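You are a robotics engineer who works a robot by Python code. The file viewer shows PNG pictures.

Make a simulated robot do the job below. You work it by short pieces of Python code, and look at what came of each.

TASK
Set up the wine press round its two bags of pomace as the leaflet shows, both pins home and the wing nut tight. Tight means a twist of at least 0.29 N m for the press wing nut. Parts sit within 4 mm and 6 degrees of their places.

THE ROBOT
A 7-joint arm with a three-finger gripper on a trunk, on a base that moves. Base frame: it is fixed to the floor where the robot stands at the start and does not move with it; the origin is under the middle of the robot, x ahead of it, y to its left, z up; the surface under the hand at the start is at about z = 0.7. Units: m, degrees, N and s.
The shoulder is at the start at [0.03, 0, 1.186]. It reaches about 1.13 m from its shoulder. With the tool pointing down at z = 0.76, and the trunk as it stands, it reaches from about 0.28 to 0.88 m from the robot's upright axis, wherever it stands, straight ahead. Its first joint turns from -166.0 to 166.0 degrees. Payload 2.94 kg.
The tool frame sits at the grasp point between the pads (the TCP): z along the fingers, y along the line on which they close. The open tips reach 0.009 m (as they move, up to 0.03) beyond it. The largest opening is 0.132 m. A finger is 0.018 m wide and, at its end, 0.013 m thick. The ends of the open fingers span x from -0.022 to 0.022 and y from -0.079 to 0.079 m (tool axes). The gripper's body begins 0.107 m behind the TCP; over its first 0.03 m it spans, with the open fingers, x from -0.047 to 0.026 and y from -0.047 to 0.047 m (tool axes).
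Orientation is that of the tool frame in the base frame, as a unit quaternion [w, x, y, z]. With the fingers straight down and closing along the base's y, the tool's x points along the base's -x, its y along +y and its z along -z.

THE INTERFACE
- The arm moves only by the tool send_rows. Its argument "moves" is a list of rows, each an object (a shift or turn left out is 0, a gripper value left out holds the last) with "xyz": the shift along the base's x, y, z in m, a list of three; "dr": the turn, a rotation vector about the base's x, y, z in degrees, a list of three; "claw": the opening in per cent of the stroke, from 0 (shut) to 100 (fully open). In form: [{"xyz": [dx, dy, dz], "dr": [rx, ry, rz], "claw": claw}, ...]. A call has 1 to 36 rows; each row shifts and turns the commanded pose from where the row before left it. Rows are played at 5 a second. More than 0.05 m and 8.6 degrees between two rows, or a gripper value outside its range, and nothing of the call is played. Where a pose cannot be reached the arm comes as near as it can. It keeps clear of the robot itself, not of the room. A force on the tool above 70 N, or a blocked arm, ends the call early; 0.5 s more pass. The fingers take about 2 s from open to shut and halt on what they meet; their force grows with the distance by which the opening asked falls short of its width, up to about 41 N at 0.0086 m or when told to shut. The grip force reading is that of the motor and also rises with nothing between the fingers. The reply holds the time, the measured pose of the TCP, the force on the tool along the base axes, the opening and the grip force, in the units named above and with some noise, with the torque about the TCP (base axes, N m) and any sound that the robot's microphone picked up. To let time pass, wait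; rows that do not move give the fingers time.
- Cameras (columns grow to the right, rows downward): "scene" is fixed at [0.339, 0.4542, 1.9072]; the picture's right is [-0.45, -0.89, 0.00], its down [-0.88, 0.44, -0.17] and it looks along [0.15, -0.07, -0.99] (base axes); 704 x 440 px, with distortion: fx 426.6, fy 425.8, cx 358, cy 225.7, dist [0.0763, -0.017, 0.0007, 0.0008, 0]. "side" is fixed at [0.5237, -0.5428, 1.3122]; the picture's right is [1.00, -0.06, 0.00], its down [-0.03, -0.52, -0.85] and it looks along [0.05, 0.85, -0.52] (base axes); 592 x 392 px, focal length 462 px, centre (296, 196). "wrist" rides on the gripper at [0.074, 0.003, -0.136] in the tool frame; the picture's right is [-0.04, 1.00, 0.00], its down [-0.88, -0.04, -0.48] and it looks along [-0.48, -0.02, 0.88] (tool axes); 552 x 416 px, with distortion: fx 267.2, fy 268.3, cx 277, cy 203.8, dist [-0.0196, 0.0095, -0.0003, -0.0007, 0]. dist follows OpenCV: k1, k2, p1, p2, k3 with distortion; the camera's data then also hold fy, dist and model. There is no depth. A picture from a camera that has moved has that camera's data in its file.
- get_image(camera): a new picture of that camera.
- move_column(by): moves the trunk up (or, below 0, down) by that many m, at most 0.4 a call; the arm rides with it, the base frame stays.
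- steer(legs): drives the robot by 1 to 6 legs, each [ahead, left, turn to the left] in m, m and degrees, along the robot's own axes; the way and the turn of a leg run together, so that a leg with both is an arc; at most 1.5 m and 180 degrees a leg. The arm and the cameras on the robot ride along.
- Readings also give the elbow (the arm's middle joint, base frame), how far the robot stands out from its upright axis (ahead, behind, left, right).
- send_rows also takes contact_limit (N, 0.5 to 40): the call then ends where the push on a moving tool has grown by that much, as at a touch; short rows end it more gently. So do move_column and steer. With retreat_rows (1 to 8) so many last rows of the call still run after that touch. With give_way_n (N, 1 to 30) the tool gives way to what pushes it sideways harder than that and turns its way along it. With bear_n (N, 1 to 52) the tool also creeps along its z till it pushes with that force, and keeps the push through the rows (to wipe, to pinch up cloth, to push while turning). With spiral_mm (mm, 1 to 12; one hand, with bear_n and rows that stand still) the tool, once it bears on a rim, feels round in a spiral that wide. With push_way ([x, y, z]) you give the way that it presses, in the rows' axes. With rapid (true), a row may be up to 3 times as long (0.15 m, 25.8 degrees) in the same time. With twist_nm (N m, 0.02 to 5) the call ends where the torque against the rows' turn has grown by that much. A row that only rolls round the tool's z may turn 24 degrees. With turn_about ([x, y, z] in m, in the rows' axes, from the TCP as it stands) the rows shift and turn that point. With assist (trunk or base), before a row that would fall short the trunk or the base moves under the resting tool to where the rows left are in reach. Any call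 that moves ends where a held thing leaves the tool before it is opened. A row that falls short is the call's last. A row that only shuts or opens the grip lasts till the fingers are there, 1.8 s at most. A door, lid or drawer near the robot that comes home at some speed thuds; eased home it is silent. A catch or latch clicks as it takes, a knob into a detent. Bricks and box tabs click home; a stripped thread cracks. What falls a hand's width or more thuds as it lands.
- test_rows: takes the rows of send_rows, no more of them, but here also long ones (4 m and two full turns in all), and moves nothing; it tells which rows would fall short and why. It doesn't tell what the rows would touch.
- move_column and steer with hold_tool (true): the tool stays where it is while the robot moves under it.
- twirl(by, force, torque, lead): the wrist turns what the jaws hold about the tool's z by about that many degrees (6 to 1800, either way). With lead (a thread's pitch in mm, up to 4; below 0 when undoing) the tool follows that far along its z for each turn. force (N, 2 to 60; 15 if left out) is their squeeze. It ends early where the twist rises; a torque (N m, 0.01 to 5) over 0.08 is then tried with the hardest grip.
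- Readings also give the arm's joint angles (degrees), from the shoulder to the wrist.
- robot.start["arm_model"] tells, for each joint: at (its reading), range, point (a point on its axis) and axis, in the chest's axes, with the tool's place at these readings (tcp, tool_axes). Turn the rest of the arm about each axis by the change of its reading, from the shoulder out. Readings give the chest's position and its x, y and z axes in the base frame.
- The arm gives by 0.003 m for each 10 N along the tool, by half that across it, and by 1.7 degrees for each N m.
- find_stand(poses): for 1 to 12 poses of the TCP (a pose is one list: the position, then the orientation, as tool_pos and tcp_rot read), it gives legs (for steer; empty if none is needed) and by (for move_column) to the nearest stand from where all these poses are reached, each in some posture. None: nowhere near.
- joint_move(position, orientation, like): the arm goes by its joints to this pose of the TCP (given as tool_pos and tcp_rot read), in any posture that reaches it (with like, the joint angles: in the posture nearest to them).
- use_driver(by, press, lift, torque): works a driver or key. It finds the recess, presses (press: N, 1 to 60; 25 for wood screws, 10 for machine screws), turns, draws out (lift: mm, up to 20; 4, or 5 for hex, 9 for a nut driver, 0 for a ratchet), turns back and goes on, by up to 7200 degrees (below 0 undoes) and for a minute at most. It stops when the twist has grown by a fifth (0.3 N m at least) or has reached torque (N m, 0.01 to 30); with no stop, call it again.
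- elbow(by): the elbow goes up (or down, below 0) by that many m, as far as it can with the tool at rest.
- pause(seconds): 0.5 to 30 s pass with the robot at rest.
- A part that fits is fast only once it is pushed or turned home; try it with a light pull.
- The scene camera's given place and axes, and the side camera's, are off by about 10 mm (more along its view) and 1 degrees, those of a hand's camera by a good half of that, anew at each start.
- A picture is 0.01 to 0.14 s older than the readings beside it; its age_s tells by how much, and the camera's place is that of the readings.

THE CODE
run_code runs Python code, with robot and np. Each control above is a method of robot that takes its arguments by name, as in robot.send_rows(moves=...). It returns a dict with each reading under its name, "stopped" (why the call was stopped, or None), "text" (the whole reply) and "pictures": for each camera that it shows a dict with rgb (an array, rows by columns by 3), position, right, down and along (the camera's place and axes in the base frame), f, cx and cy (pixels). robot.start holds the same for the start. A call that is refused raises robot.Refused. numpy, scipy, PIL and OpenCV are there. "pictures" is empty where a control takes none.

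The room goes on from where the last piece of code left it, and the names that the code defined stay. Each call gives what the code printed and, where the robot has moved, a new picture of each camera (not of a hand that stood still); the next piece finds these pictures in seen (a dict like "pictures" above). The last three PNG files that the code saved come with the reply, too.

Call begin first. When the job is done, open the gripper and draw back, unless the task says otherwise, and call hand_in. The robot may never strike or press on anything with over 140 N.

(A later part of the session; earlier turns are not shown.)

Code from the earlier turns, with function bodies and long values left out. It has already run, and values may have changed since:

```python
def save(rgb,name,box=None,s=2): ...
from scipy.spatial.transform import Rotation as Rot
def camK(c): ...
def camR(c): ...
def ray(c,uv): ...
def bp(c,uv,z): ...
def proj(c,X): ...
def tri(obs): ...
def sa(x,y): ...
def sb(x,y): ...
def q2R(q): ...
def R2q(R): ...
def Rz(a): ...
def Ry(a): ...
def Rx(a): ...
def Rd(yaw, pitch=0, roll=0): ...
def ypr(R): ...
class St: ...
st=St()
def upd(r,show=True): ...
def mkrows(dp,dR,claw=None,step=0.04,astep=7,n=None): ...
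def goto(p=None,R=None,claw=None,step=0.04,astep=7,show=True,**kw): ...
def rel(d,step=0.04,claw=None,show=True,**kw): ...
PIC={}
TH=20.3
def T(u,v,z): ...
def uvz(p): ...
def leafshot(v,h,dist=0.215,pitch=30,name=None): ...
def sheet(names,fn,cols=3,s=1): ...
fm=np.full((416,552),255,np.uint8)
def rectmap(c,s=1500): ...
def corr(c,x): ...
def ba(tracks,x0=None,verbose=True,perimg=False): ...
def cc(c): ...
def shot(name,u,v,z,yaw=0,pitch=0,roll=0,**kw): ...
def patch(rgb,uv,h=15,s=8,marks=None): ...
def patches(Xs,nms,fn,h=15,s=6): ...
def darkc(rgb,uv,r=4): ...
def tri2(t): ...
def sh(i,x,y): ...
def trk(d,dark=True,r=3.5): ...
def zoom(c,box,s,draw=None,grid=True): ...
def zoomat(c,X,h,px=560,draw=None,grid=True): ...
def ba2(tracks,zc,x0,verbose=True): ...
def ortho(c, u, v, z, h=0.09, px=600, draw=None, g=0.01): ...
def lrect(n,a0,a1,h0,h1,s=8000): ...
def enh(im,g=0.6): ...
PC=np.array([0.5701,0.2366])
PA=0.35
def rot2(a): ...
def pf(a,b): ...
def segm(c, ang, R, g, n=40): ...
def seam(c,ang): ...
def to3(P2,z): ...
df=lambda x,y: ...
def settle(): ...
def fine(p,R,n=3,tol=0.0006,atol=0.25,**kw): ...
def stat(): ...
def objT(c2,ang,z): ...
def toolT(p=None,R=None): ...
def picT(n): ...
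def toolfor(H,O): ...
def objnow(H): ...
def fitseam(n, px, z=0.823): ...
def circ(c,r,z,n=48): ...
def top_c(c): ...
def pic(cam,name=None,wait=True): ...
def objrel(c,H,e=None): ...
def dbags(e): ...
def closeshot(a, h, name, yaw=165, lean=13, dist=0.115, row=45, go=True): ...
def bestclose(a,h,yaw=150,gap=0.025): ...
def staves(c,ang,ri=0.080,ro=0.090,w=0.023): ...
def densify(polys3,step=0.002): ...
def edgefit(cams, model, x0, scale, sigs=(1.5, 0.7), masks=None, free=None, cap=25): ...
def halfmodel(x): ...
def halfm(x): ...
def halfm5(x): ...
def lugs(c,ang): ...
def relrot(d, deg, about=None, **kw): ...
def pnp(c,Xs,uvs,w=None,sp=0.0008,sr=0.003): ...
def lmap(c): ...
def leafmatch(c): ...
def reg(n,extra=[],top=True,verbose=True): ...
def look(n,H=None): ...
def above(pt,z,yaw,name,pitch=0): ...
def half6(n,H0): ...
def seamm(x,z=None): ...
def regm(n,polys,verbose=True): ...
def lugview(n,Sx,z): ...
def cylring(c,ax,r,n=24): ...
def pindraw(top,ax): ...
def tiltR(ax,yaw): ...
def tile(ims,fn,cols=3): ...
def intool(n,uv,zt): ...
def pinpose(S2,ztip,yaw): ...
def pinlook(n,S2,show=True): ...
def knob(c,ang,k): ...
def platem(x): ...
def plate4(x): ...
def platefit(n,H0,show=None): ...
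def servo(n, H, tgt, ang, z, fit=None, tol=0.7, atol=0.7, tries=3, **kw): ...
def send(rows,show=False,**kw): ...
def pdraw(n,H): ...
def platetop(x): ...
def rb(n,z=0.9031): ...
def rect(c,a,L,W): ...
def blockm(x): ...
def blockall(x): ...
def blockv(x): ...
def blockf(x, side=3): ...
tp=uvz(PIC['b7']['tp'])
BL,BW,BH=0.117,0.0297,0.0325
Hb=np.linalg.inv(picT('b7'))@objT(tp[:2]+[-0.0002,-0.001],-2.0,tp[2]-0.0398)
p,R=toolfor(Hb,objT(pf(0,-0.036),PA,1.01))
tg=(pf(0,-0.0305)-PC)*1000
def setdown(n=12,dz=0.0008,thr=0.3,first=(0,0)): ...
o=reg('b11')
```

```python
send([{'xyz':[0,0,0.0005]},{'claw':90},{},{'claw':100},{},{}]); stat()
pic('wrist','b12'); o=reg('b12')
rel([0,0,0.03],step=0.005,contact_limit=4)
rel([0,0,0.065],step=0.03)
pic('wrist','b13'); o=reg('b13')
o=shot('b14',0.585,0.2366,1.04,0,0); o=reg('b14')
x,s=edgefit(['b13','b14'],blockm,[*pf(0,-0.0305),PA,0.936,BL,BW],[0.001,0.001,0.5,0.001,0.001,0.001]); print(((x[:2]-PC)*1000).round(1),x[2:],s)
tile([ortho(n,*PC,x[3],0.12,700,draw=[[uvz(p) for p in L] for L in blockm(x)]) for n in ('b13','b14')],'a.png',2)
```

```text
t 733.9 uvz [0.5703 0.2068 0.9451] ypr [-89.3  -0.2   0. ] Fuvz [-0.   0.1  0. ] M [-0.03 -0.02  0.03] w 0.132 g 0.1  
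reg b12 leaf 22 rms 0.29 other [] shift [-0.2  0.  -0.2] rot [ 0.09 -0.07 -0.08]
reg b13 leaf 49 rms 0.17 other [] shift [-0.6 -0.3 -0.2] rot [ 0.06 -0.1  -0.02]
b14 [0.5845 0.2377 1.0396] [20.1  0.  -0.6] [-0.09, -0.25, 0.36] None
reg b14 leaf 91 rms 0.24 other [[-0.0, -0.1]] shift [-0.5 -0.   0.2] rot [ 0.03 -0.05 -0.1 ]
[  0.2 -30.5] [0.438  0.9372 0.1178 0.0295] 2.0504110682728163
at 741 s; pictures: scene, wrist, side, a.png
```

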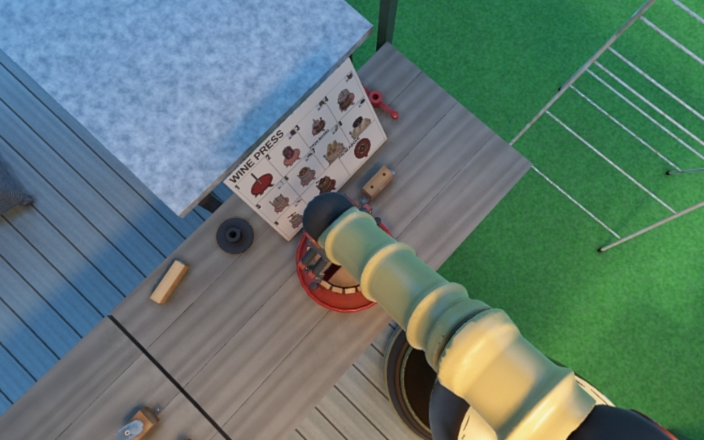

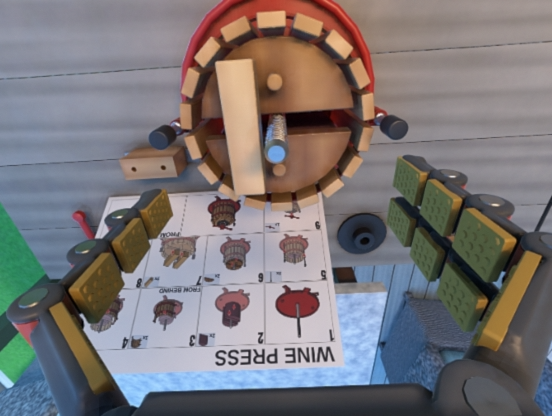

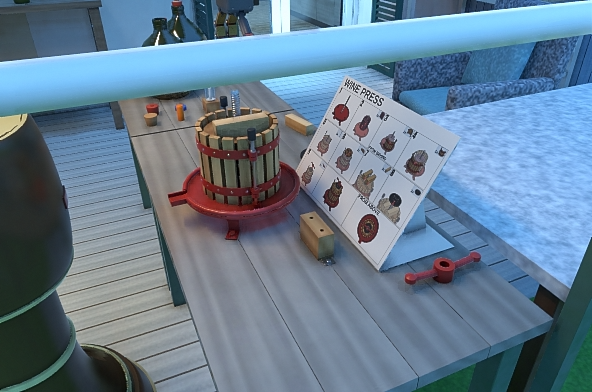

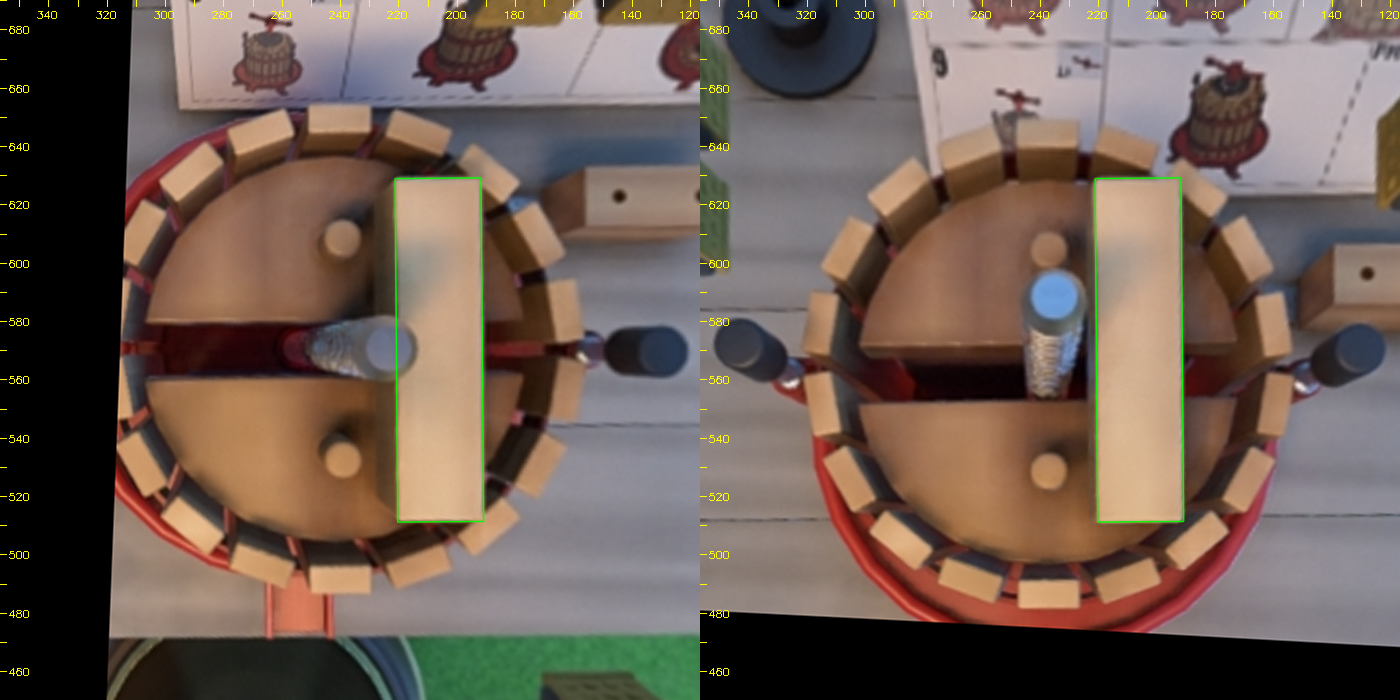

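```python
BL,BW,BH=0.118,0.0296,0.034
print(st.r['robot x, y, heading'], st.r['stands out'], st.r['trunk travel left (down, up)'])
P=[list(T(0.88,0.62,0.742))+list(np.roll(Rot.from_matrix(Rd(TH+10)).as_quat(),1)), list(T(0.85,0.42,0.742))+list(np.roll(Rot.from_matrix(Rd(TH)).as_quat(),1)), list(T(0.57,0.267,0.95))+list(np.roll(Rot.from_matrix(Rd(TH+90)).as_quat(),1))]
print(robot.find_stand(poses=P)['text'])
rel([0,0,0.02])
r=robot.steer(legs=[[0.0,0.28,0]]); upd(r,False); print(r['stopped'], r['robot x, y, heading'], uvz([*r['robot x, y, heading'][:2],0])); stat()
```

```text
[-0.0858, 0.226, 20.4] [0.638, 0.286, 0.339, 0.269] [-0.246, 0.294]
legs: [[0.225, 0.15, 0.0]]
by: 0.0
None [-0.184, 0.4889, 21.0] [-0.003   0.5224  0.    ]
t 744.3 uvz [0.5861 0.5205 1.0571] ypr [ 0.2 -0.2 -0.3] Fuvz [-0.5  0.3 -0.1] M [-0.03  0.    0.  ] w 0.132 g 0.0
at 744 s; pictures: scene, wrist, side
```

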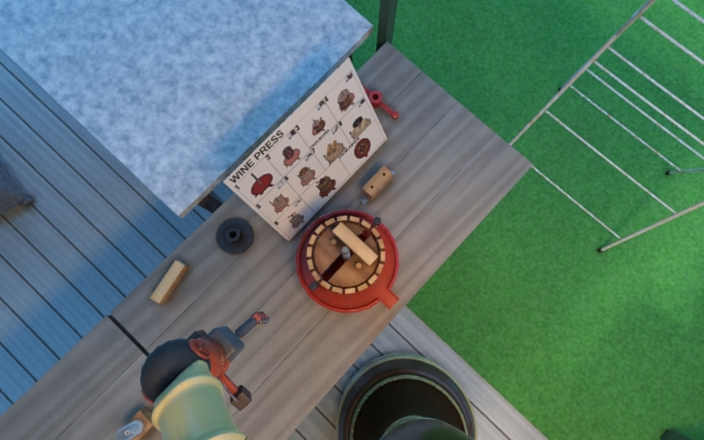

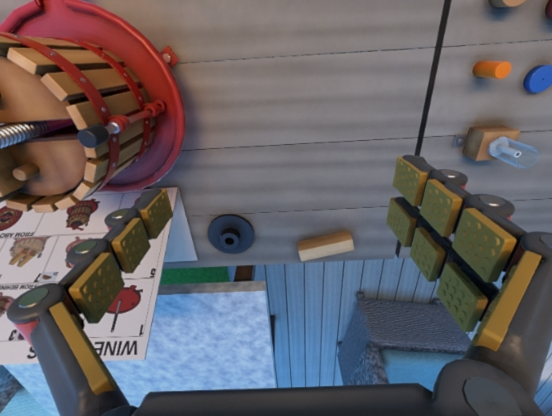

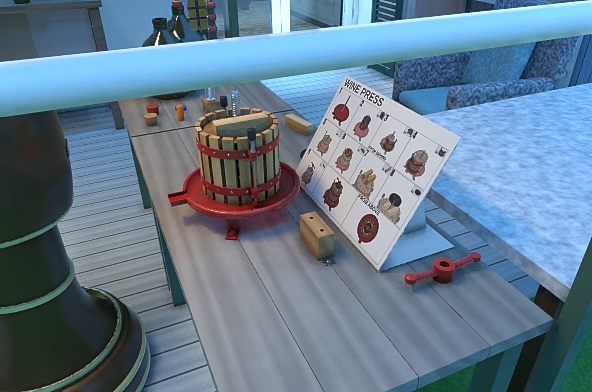

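```python
r=robot.steer(legs=[[0.055,0.0,0]]); upd(r,False); print(r['stopped'], r['robot x, y, heading'], uvz([*r['robot x, y, heading'][:2],0])); stat()
o=shot('c0',0.80,0.55,0.95,0,0)
try: reg('c0')
except Exception as e: print(e)
def test(p,R):
    rows=mkrows(np.array(p)-st.p,R@st.R.T,None,0.1,20)
    print(robot.test_rows(moves=rows)['text'][:400])
test(T(0.88,0.62,0.742),Rd(TH+10)); test(T(0.85,0.42,0.742),Rd(TH))
tile([ortho('c0',0.87,0.62,0.734,0.1,600),ortho('c0',0.85,0.42,0.71,0.1,600)],'a.png',2)
```

```text
None [-0.1249, 0.5088, 20.6] [0.0594 0.5205 0.    ]
t 746.1 uvz [0.6413 0.5208 1.0579] ypr [ 0.2 -0.  -0.2] Fuvz [0.3 0.6 0.2] M [-0.01 -0.01  0.  ] w 0.132 g 0.1  
c0 [0.8003 0.5491 0.9483] [20.4 -0.   0. ] [-0.14, 0.02, 0.51] None
reg c0 leaf 5 rms 0.06 other [] shift [-0.2 -0.1  0.1] rot [ 0.05 -0.1   0.02]
every row is in reach
every row is in reach
at 748 s; pictures: scene, wrist, side, a.png
```

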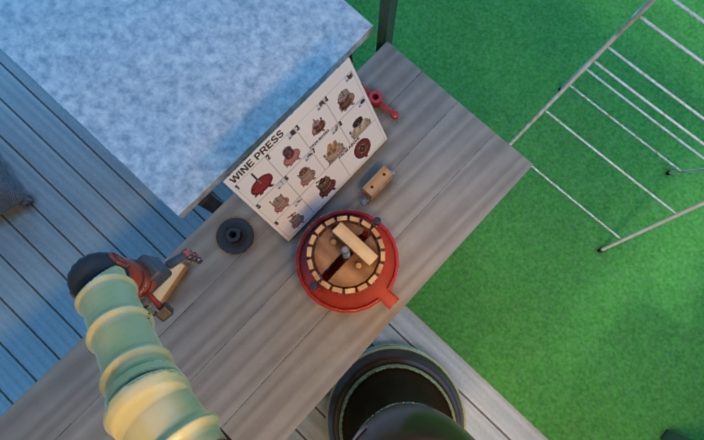

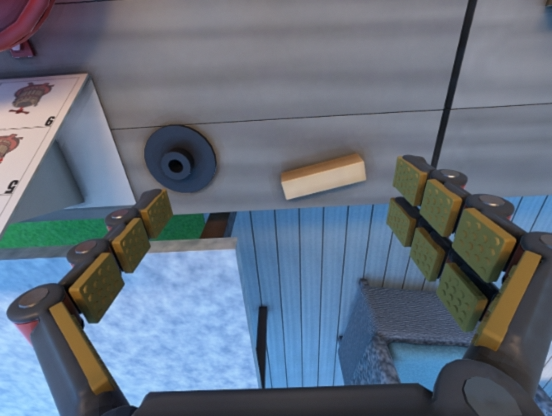

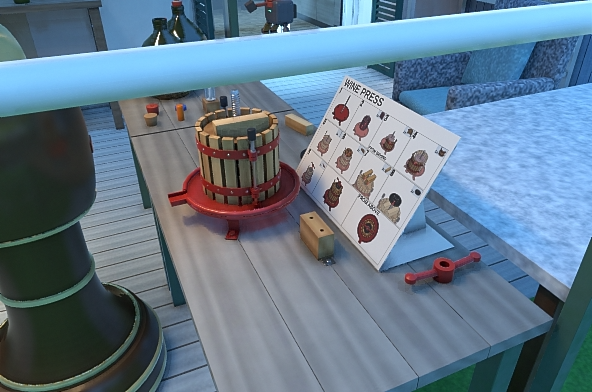

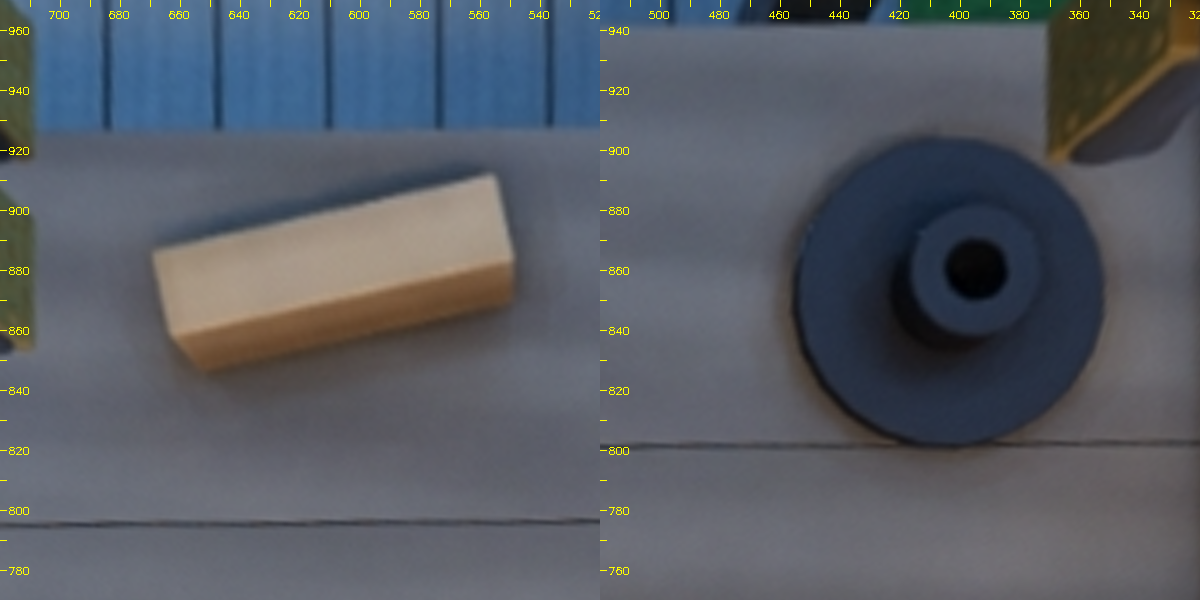

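```python
x,s=edgefit(['c0'],blockm,[0.885,0.608,102.8,0.734,BL,BW],[0.001,0.001,0.5,0,0,0],masks=[fm]); print(x,s)
o=shot('c1',x[0],x[1],0.85,x[2]-90,0)
o=shot('c2',x[0],x[1],0.775,x[2]-90,0)
for n in ('c1','c2'):
    y,s=edgefit([n],blockm,x,[0.001,0.001,0.5,0.001,0,0],masks=[fm]); print(n,y,s,uvz(PIC[n]['tp']))
print(st.r['joint angles'])
tile([zoomat(n,T(*y[:2],y[3]),110,700,blockm(y)) for n in ('c1','c2')],'a.png',2)
```

```text
[  0.8848   0.6092 102.6832   0.734    0.118    0.0296] 1.8210443321028342
c1 [0.8845 0.6096 0.8537] [32.9  0.2  0.2] [0.17, -0.01, -0.25] None
c2 [0.8833 0.6094 0.7761] [33.  -0.3 -0. ] [0.49, -0.4, 0.23] None
c1 [  0.8856   0.6098 102.9052   0.7314   0.118    0.0296] 1.8333705979197052 [0.8842 0.6094 0.8534]
c2 [  0.8852   0.6103 102.6909   0.7323   0.118    0.0296] 1.670249761309511 [0.8835 0.6093 0.7752]
[-5.8, 67.7, 16.3, 40.5, -0.1, 55.3, -6.4]
at 752 s; pictures: scene, wrist, side, a.png
```

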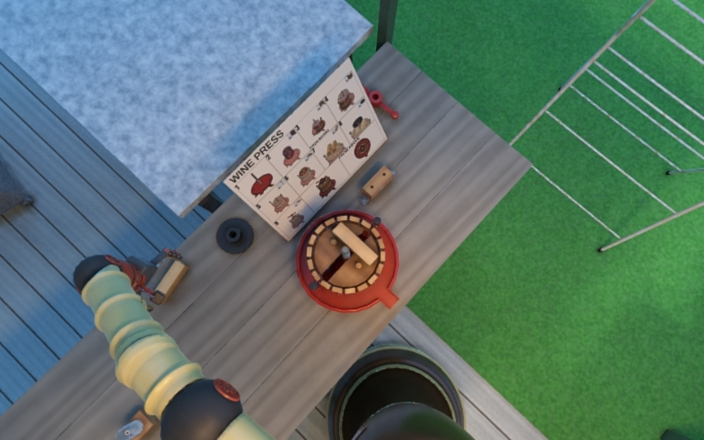

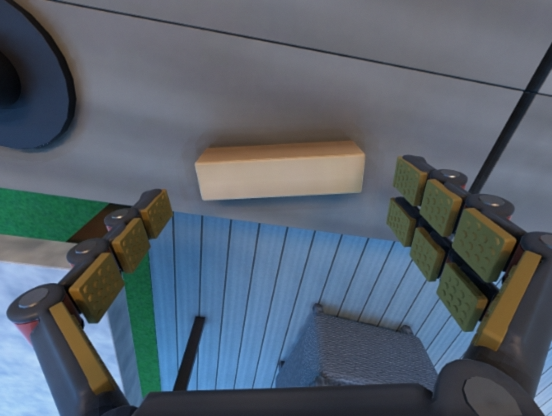

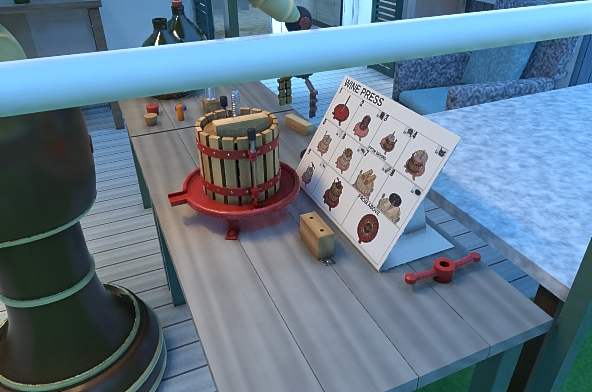

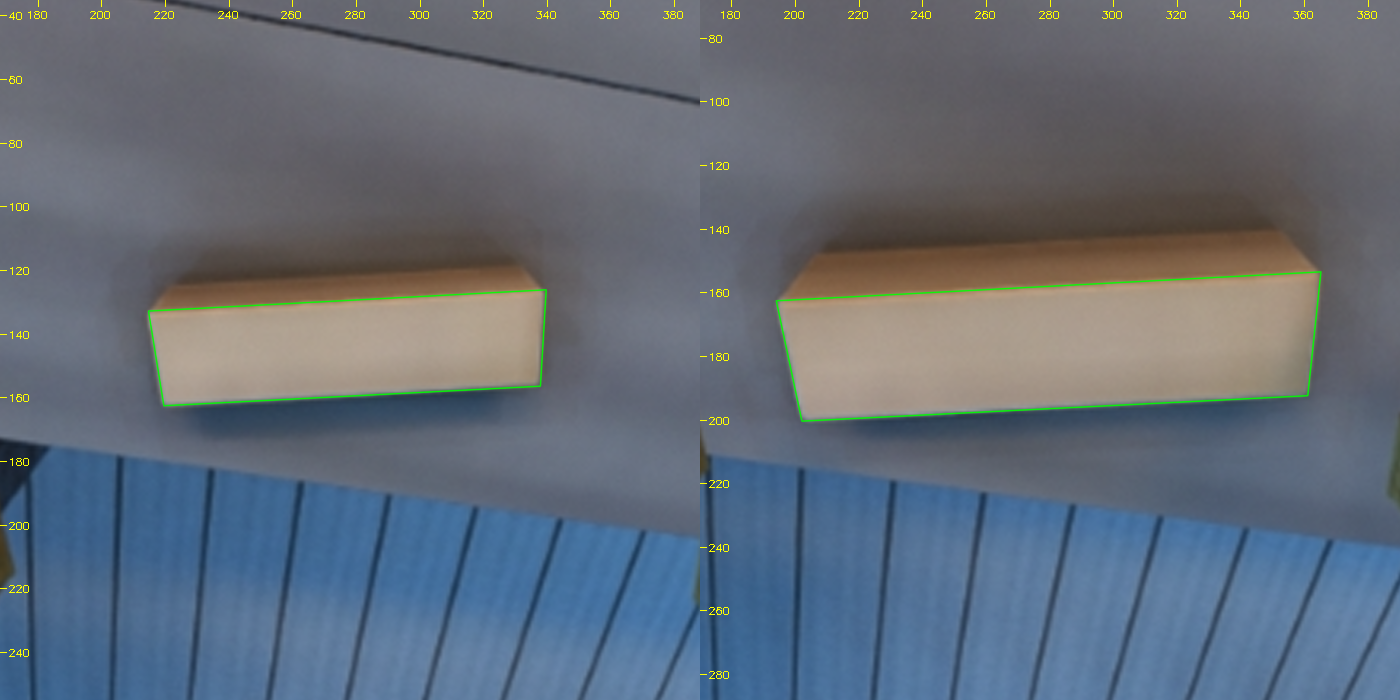

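```python
goto(T(0.8850,0.6100,0.738),Rd(TH+12.7),step=0.005,contact_limit=4)
pic('wrist','c3')
y,s=edgefit(['c3'],blockm,y,[0.001,0.001,0.5,0.001,0,0],masks=[fm]); d=(np.r_[y[:2],y[3]]-uvz(PIC['c3']['tp']))*1000; print(y,s,d)
if np.abs(d[:2]).max()<2.5 and not st.r['stopped']:
    send([{'claw':90},{'claw':84},{},{},{}]); stat()
    send([{'claw':80},{},{}]); stat()
    pic('wrist','c4')
    rel([0,0,0.012],step=0.003); stat()
    rel([0,0,0.05],step=0.02); stat()
    pic('wrist','c5')
    tp=uvz(PIC['c5']['tp'])
    x,s=edgefit(['c5'],lambda x:blockf(x,3),[tp[0],tp[1],102.7,tp[2]-0.007,BL,0.03,0.033],[0.001,0.001,0.5,0.001,0,0,0]); print(x,s,((np.r_[x[:2],x[3]]-tp)*1000).round(1))
    tile([zoom('c5',(140,120,430,280),5,blockf(x))],'a.png',1)
```

```text
[  0.8864   0.6103 102.8508   0.7319   0.118    0.0296] 1.5306943190588163 [ 1.7219  1.3337 -4.9417]
t 757.2 uvz [0.8842 0.6095 0.7364] ypr [12.6  0.1  0.1] Fuvz [ 0.4 -0.   0.5] M [ 0.08  0.   -0.01] w 0.118 g 27.2  
t 758.0 uvz [0.8833 0.6098 0.7361] ypr [12.7  0.1  0.2] Fuvz [-0.3 -0.4  1. ] M [-0.01  0.    0.  ] w 0.1176 g 40.2  
t 759.7 uvz [0.8847 0.6096 0.7489] ypr [12.7 -0.1  0.1] Fuvz [-0.6  0.1 -1.2] M [-0.   -0.01  0.01] w 0.1176 g 39.7  
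t 760.8 uvz [0.8843 0.6079 0.7989] ypr [12.6 -0.2  0.2] Fuvz [-0.3 -0.5 -0.3] M [-0.02 -0.   -0.01] w 0.1176 g 40.3  
[  0.8859   0.6109 102.5878   0.794    0.118    0.03     0.033 ] 1.2675466645656734 [ 1.6 -0.2 -5.9]
at 761 s; pictures: scene, wrist, side, a.png
```

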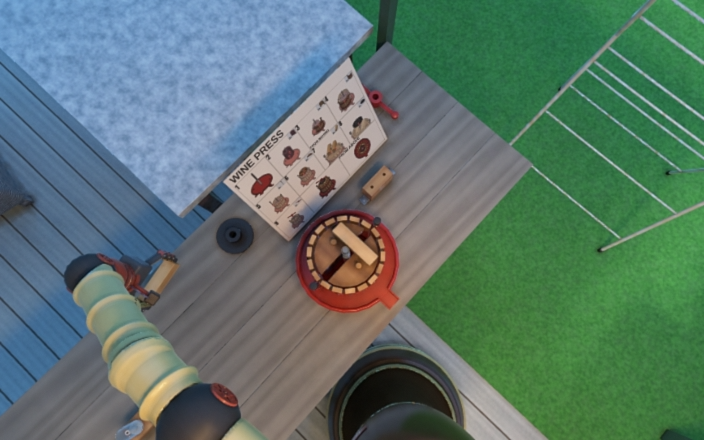

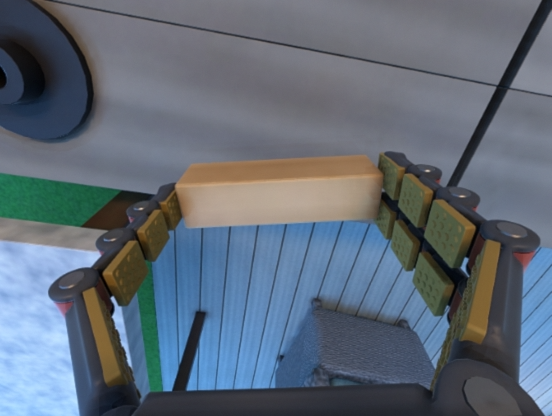

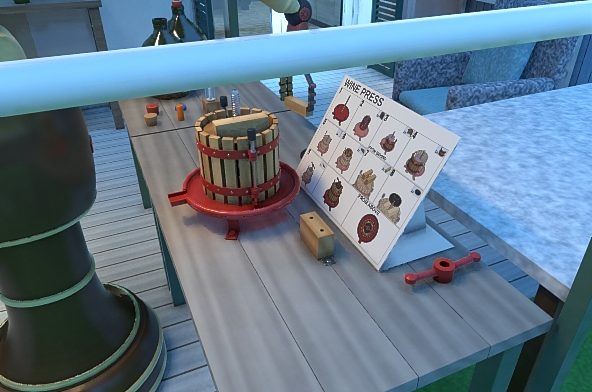

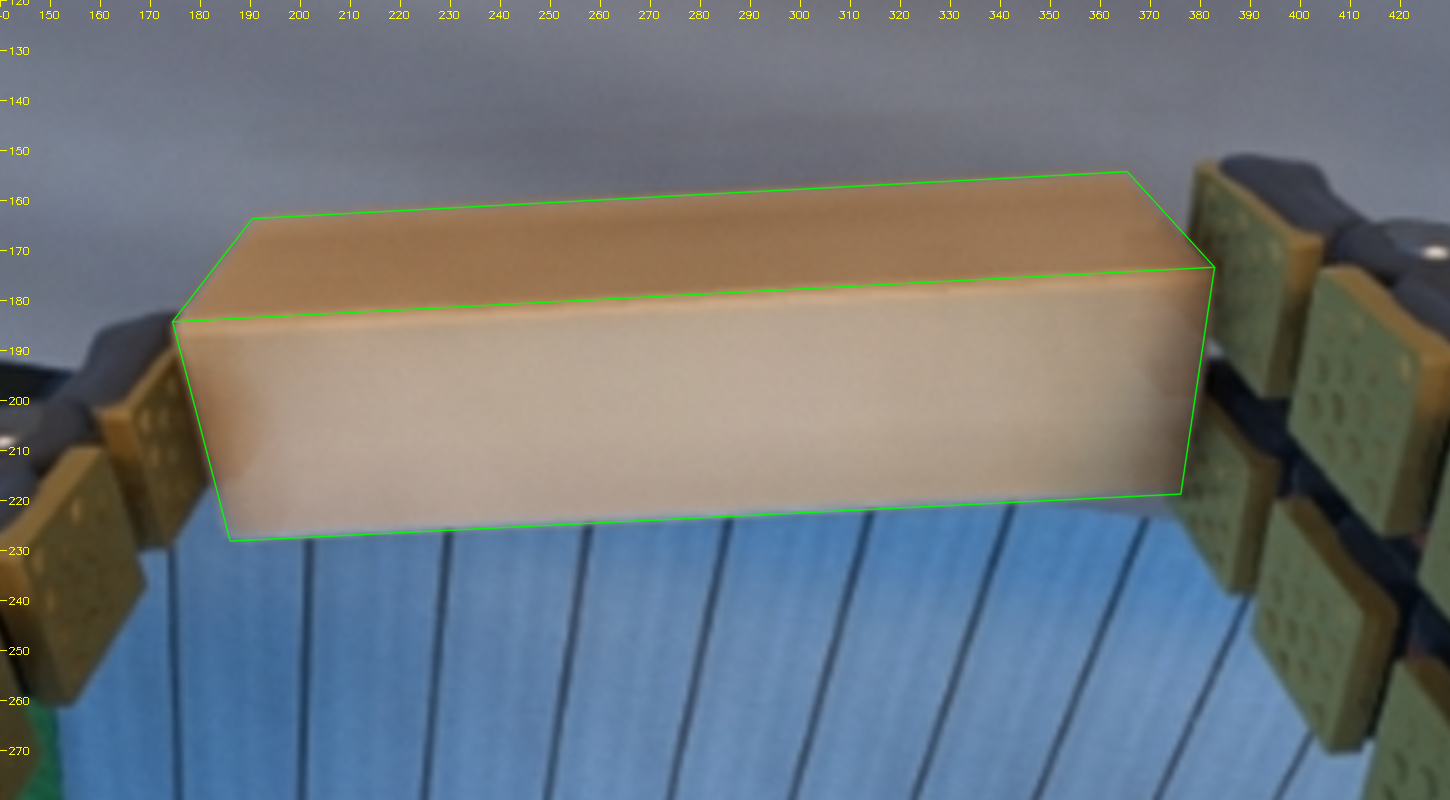

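```python
Hb=np.linalg.inv(picT('c5'))@objT(tp[:2]+[0.0007,-0.0003],102.6,tp[2]-0.0385)
goto(T(0.80,0.58,0.95),None)
p,R=toolfor(Hb,objT(pf(0,0.036),PA+180,1.012)); print(uvz(p),ypr(R))
goto(T(0.62,0.48,p[2]),R)
goto(p,R)
pic('wrist','c8'); o=reg('c8'); objrel(o,Hb,np.zeros(3)); print(st.r['joint angles'])
```

```text
[0.5694 0.272  1.0505] [110.6324   0.0649   0.2198]
reg c8 leaf 35 rms 0.07 other [] shift [-0.   0.2  0.5] rot [-0.1  -0.02 -0.01]
obj rel mm [ 0.3 37.4] z 1.0131 ang [-179.8   -0.2   -0.2] top [0. 0. 0.]
[27.7, 7.9, 29.7, 92.3, 0.1, 50.3, -117.5]
at 770 s; pictures: scene, wrist, side
```

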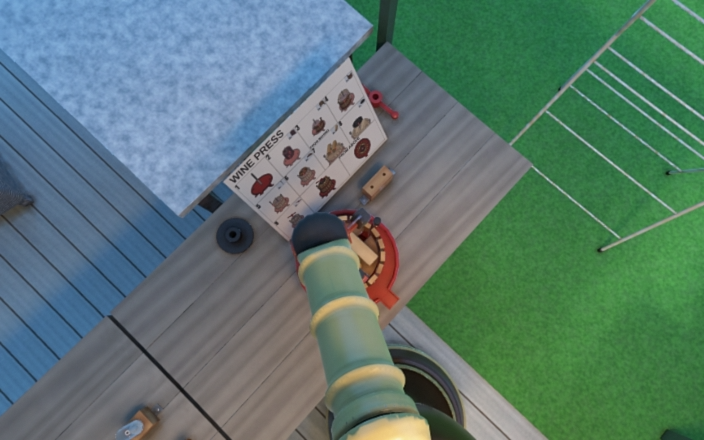

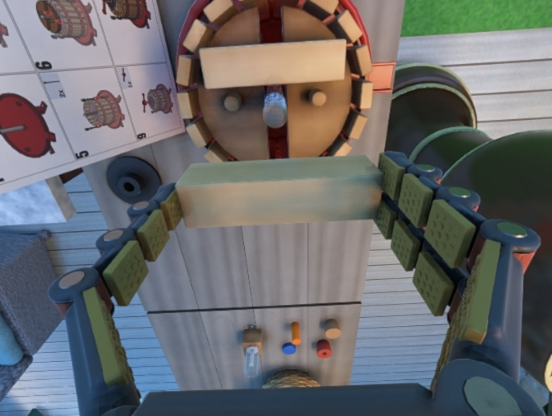

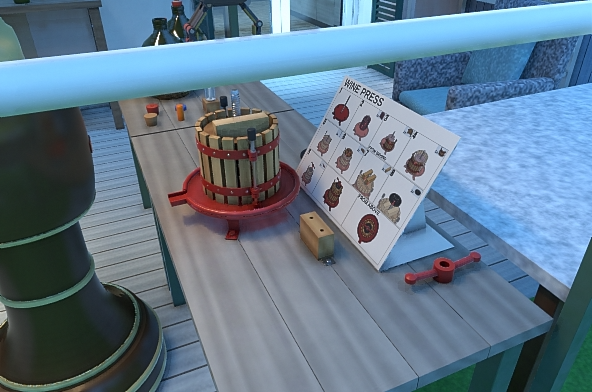

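```python
tg=(pf(0,0.0305)-PC)*1000
rel([0,-0.004,-0.03],step=0.01,contact_limit=4)
rel([0,0,-0.052],step=0.01,contact_limit=4)
servo('c9',Hb,tg,PA+180,0.926,contact_limit=4,tries=2)
rel([0,0,-0.016],step=0.003,contact_limit=3)
pic('wrist','c10'); o=reg('c10'); d=objrel(o,Hb,np.zeros(3)); print(objnow(Hb))
```

```text
obj rel mm [-0.4 33. ] z 0.9308 ang [-179.7   -0.1   -0.3] top [0. 0. 0.]
obj rel mm [-0.4 30.6] z 0.925 ang [-179.7   -0.2   -0.2] top [0. 0. 0.]
reg c10 leaf 12 rms 0.09 other [[0.1, 0.0]] shift [-1.1  0.3  0.6] rot [ 0.07 -0.06 -0.05]
obj rel mm [-1.  30.4] z 0.9104 ang [-179.8   -0.1   -0.3] top [0. 0. 0.]
(array([0.57  , 0.2664, 0.9105]), array([-179.7597,   -0.2295,   -0.1812]))
at 778 s; pictures: scene, wrist, side
```

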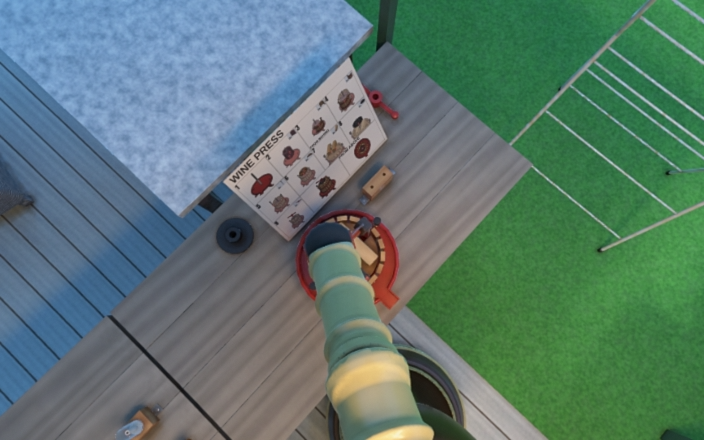

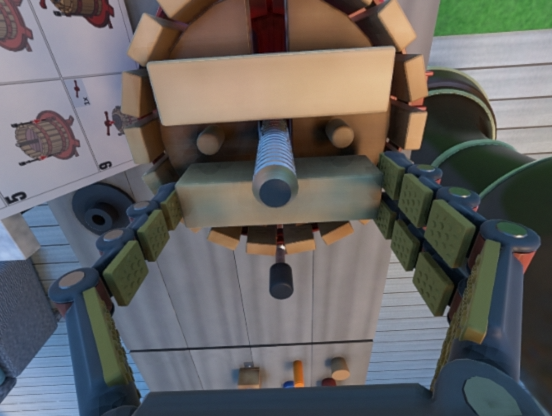

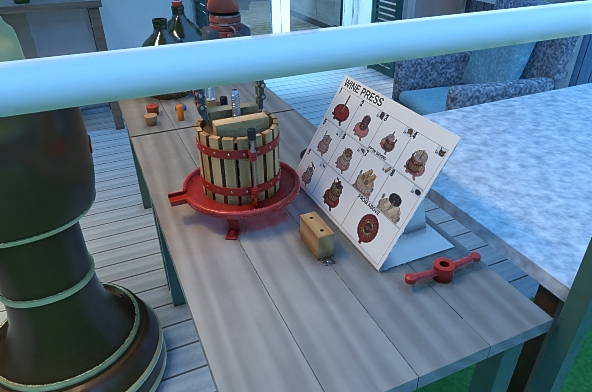

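```python
rel([0.0007,0,-0.0035],step=0.002,contact_limit=3)
ok=setdown(thr=0.4)
pic('wrist','c11'); o=reg('c11'); objrel(o,Hb,np.zeros(3))
if ok:
    send([{'xyz':[0,0,0.0004]},{'claw':90},{},{'claw':100},{},{}]); stat()
    rel([0,0,0.03],step=0.005,contact_limit=4)
    rel([0,0,0.07],step=0.03)
    pic('wrist','c13'); o=reg('c13')
    o=shot('c14',0.585,0.2366,1.04,0,0); o=reg('c14')
    dr=[]
    for sgn in (-1,1):
        x,s=edgefit(['c13','c14'],blockm,[*pf(0,sgn*0.0305),PA,0.937,BL,BW],[0.001,0.001,0.5,0.001,0,0]); print(((x[:2]-PC)*1000).round(1),x[2:],s); dr+=[[uvz(p) for p in L] for L in blockm(x)]
    tile([ortho(n,*PC,x[3],0.12,700,draw=dr) for n in ('c13','c14')],'a.png',2)
```

```text
[0.5712 0.2659 0.9439] [0.02, 0.4, -0.79]
[0.5699 0.2651 0.9421] [-0.05, -0.32, -0.82]
[0.5695 0.2656 0.9417] [-0.06, -0.51, 0.86]
reg c11 leaf 11 rms 0.1 other [[0.0, 0.0]] shift [-0.4  1.   0.7] rot [ 0.04  0.   -0.04]
obj rel mm [-0.3 31. ] z 0.9039 ang [-179.9    0.1   -0.2] top [0. 0. 0.]
t 783.6 uvz [0.5696 0.2666 0.9418] ypr [90.5  0.2  0.3] Fuvz [ 0.2  0.1 -0.1] M [ 0.01  0.01 -0.02] w 0.132 g 0.0  
reg c13 leaf 37 rms 0.07 other [] shift [-0.  -0.6  0.7] rot [ 0.13 -0.04  0.03]
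c14 [0.5846 0.235  1.0397] [20.3 -0.1  0.4] [0.15, 0.51, -0.38] None
reg c14 leaf 90 rms 0.16 other [[0.1, -0.1]] shift [-0.3  0.1 -0.2] rot [-0.05 -0.13 -0.  ]
[ -0.1 -30.2] [0.5743 0.9379 0.118  0.0296] 2.1284387655081844
[-0.6 31.4] [0.6712 0.9376 0.118  0.0296] 1.9949141152209753
at 790 s; pictures: scene, wrist, side, a.png
```

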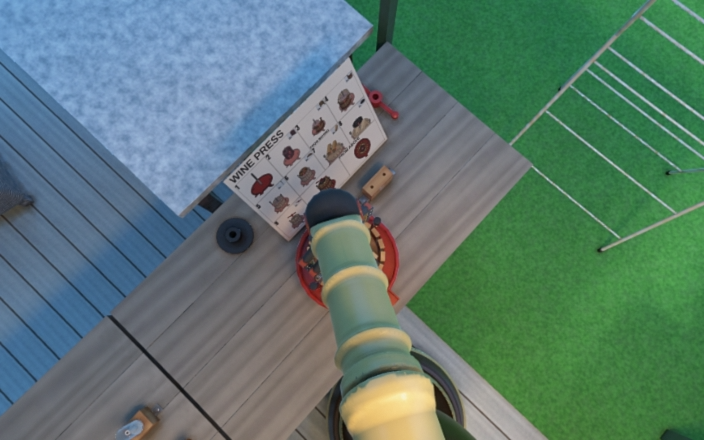

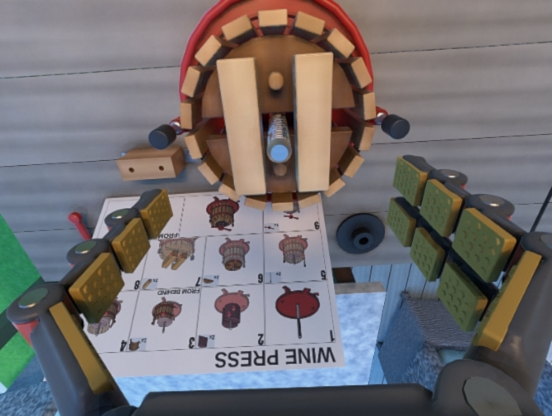

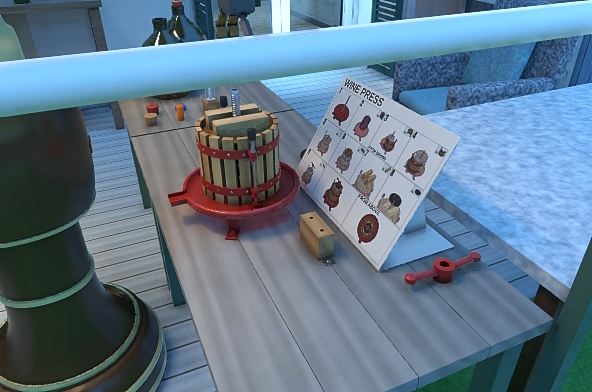

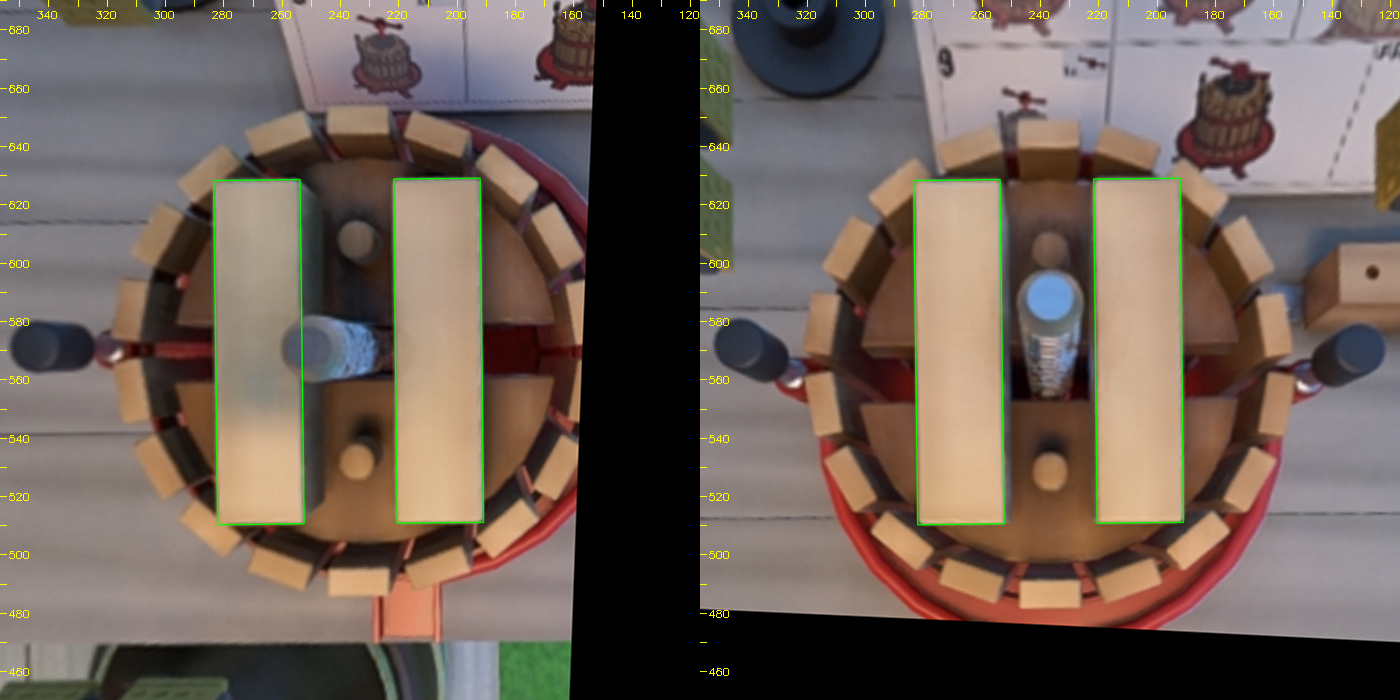

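```python
goto(T(0.68,0.44,1.03),Rd(TH))
o=shot('d0',0.80,0.45,0.90,0,0)
o=shot('d1',0.853,0.46,0.84,-90,0)
o=shot('d2',0.76,0.47,0.82,-45,0)
for n in ('d0','d1','d2'):
    try: reg(n)
    except Exception as e: print(e)
tile([PIC[n]['rgb'] for n in ('d0','d1','d2')]+[enh(zoomat(n,T(0.853,0.404,0.715),75,552)) for n in ('d0','d1','d2')],'a.png',3)
```

```text
d0 [0.8005 0.4456 0.8982] [20.1 -0.  -0.1] [-0.3, 0.05, 0.09] None
d1 [0.8517 0.4605 0.8415] [-69.6   0.3  -0.2] [-0.05, 0.1, 0.09] None
d2 [0.7573 0.4695 0.8203] [-24.6   0.1   0.5] [0.01, 0.42, 0.1] None
reg d0 leaf 20 rms 0.13 other [] shift [-0.1  0.   0.6] rot [ 0.03 -0.15 -0.03]
reg d1 leaf 3 rms 0.2 other [] shift [-0.4  0.2 -0.3] rot [ 0.06 -0.05  0.06]
reg d2 leaf 15 rms 0.14 other [] shift [-0.1  0.1  0.2] rot [-0.01 -0.    0.04]
at 801 s; pictures: scene, wrist, side, a.png
```

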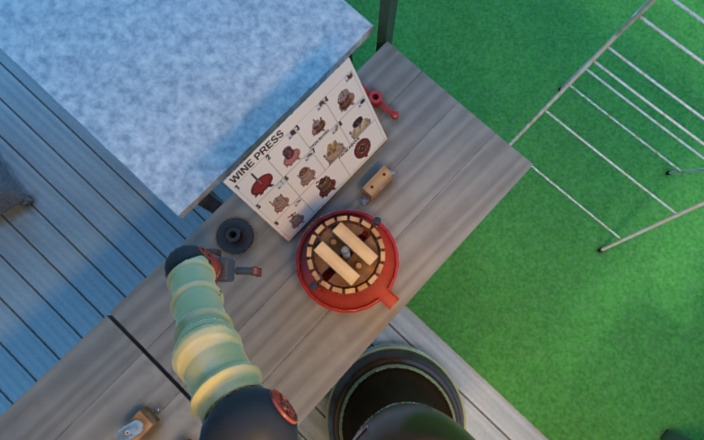

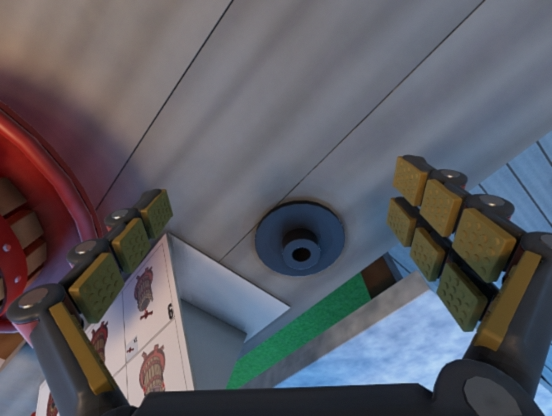

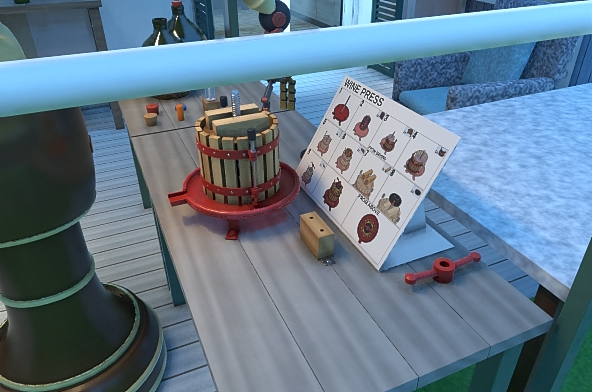

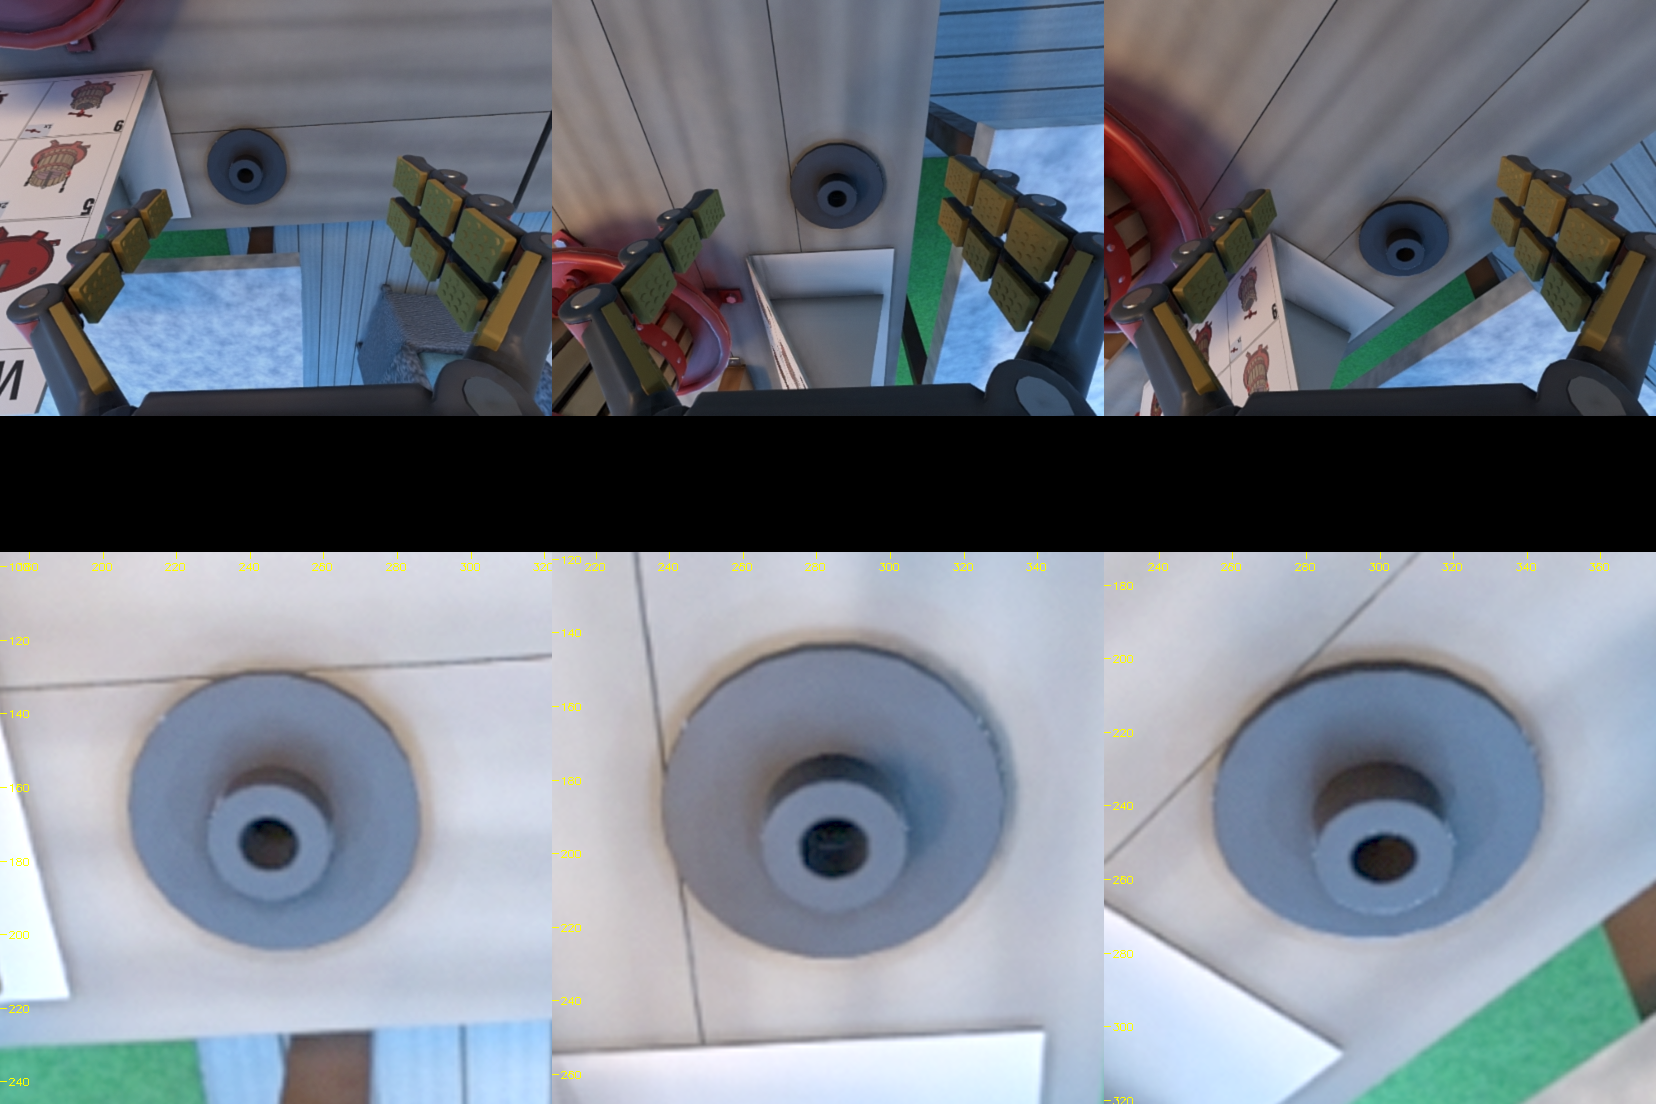

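```python
def discm(x): # cx,cy,zplate,R,zhub,rhub,rhole
    return [circ(x[:2],x[3],x[2],48),circ(x[:2],x[5],x[4],32),circ(x[:2],x[6],x[4],24)]
x,s=edgefit(['d0','d1','d2'],discm,[0.853,0.404,0.707,0.051,0.732,0.0195,0.0095],[0.001]*7,cap=10); print(x,s)
xd=x
for n in ('d0','d1','d2'):
    y,s=edgefit([n],discm,x,[0.001,0.001,0,0,0,0,0],cap=10); print(n,y[:2],s)
print('stand corners',uvz(bp(cc('d1'),(196,256),0.7)) , uvz(bp(cc('d1'),(341,249),0.7)))
tile([enh(zoomat(n,T(0.853,0.404,0.715),60,600,discm(x))) for n in ('d0','d1','d2')],'a.png',3)
```

```text
[0.8545 0.4026 0.7037 0.0535 0.7269 0.0208 0.01  ] 1.9149775857955673
d0 [0.8543 0.4022] 1.923803239518892
d1 [0.8544 0.4029] 1.9485356751753509
d2 [0.8547 0.4024] 1.9204787636372114
stand corners [0.734  0.3085 0.7   ] [0.9251 0.3104 0.7   ]
at 801 s; pictures: a.png
```

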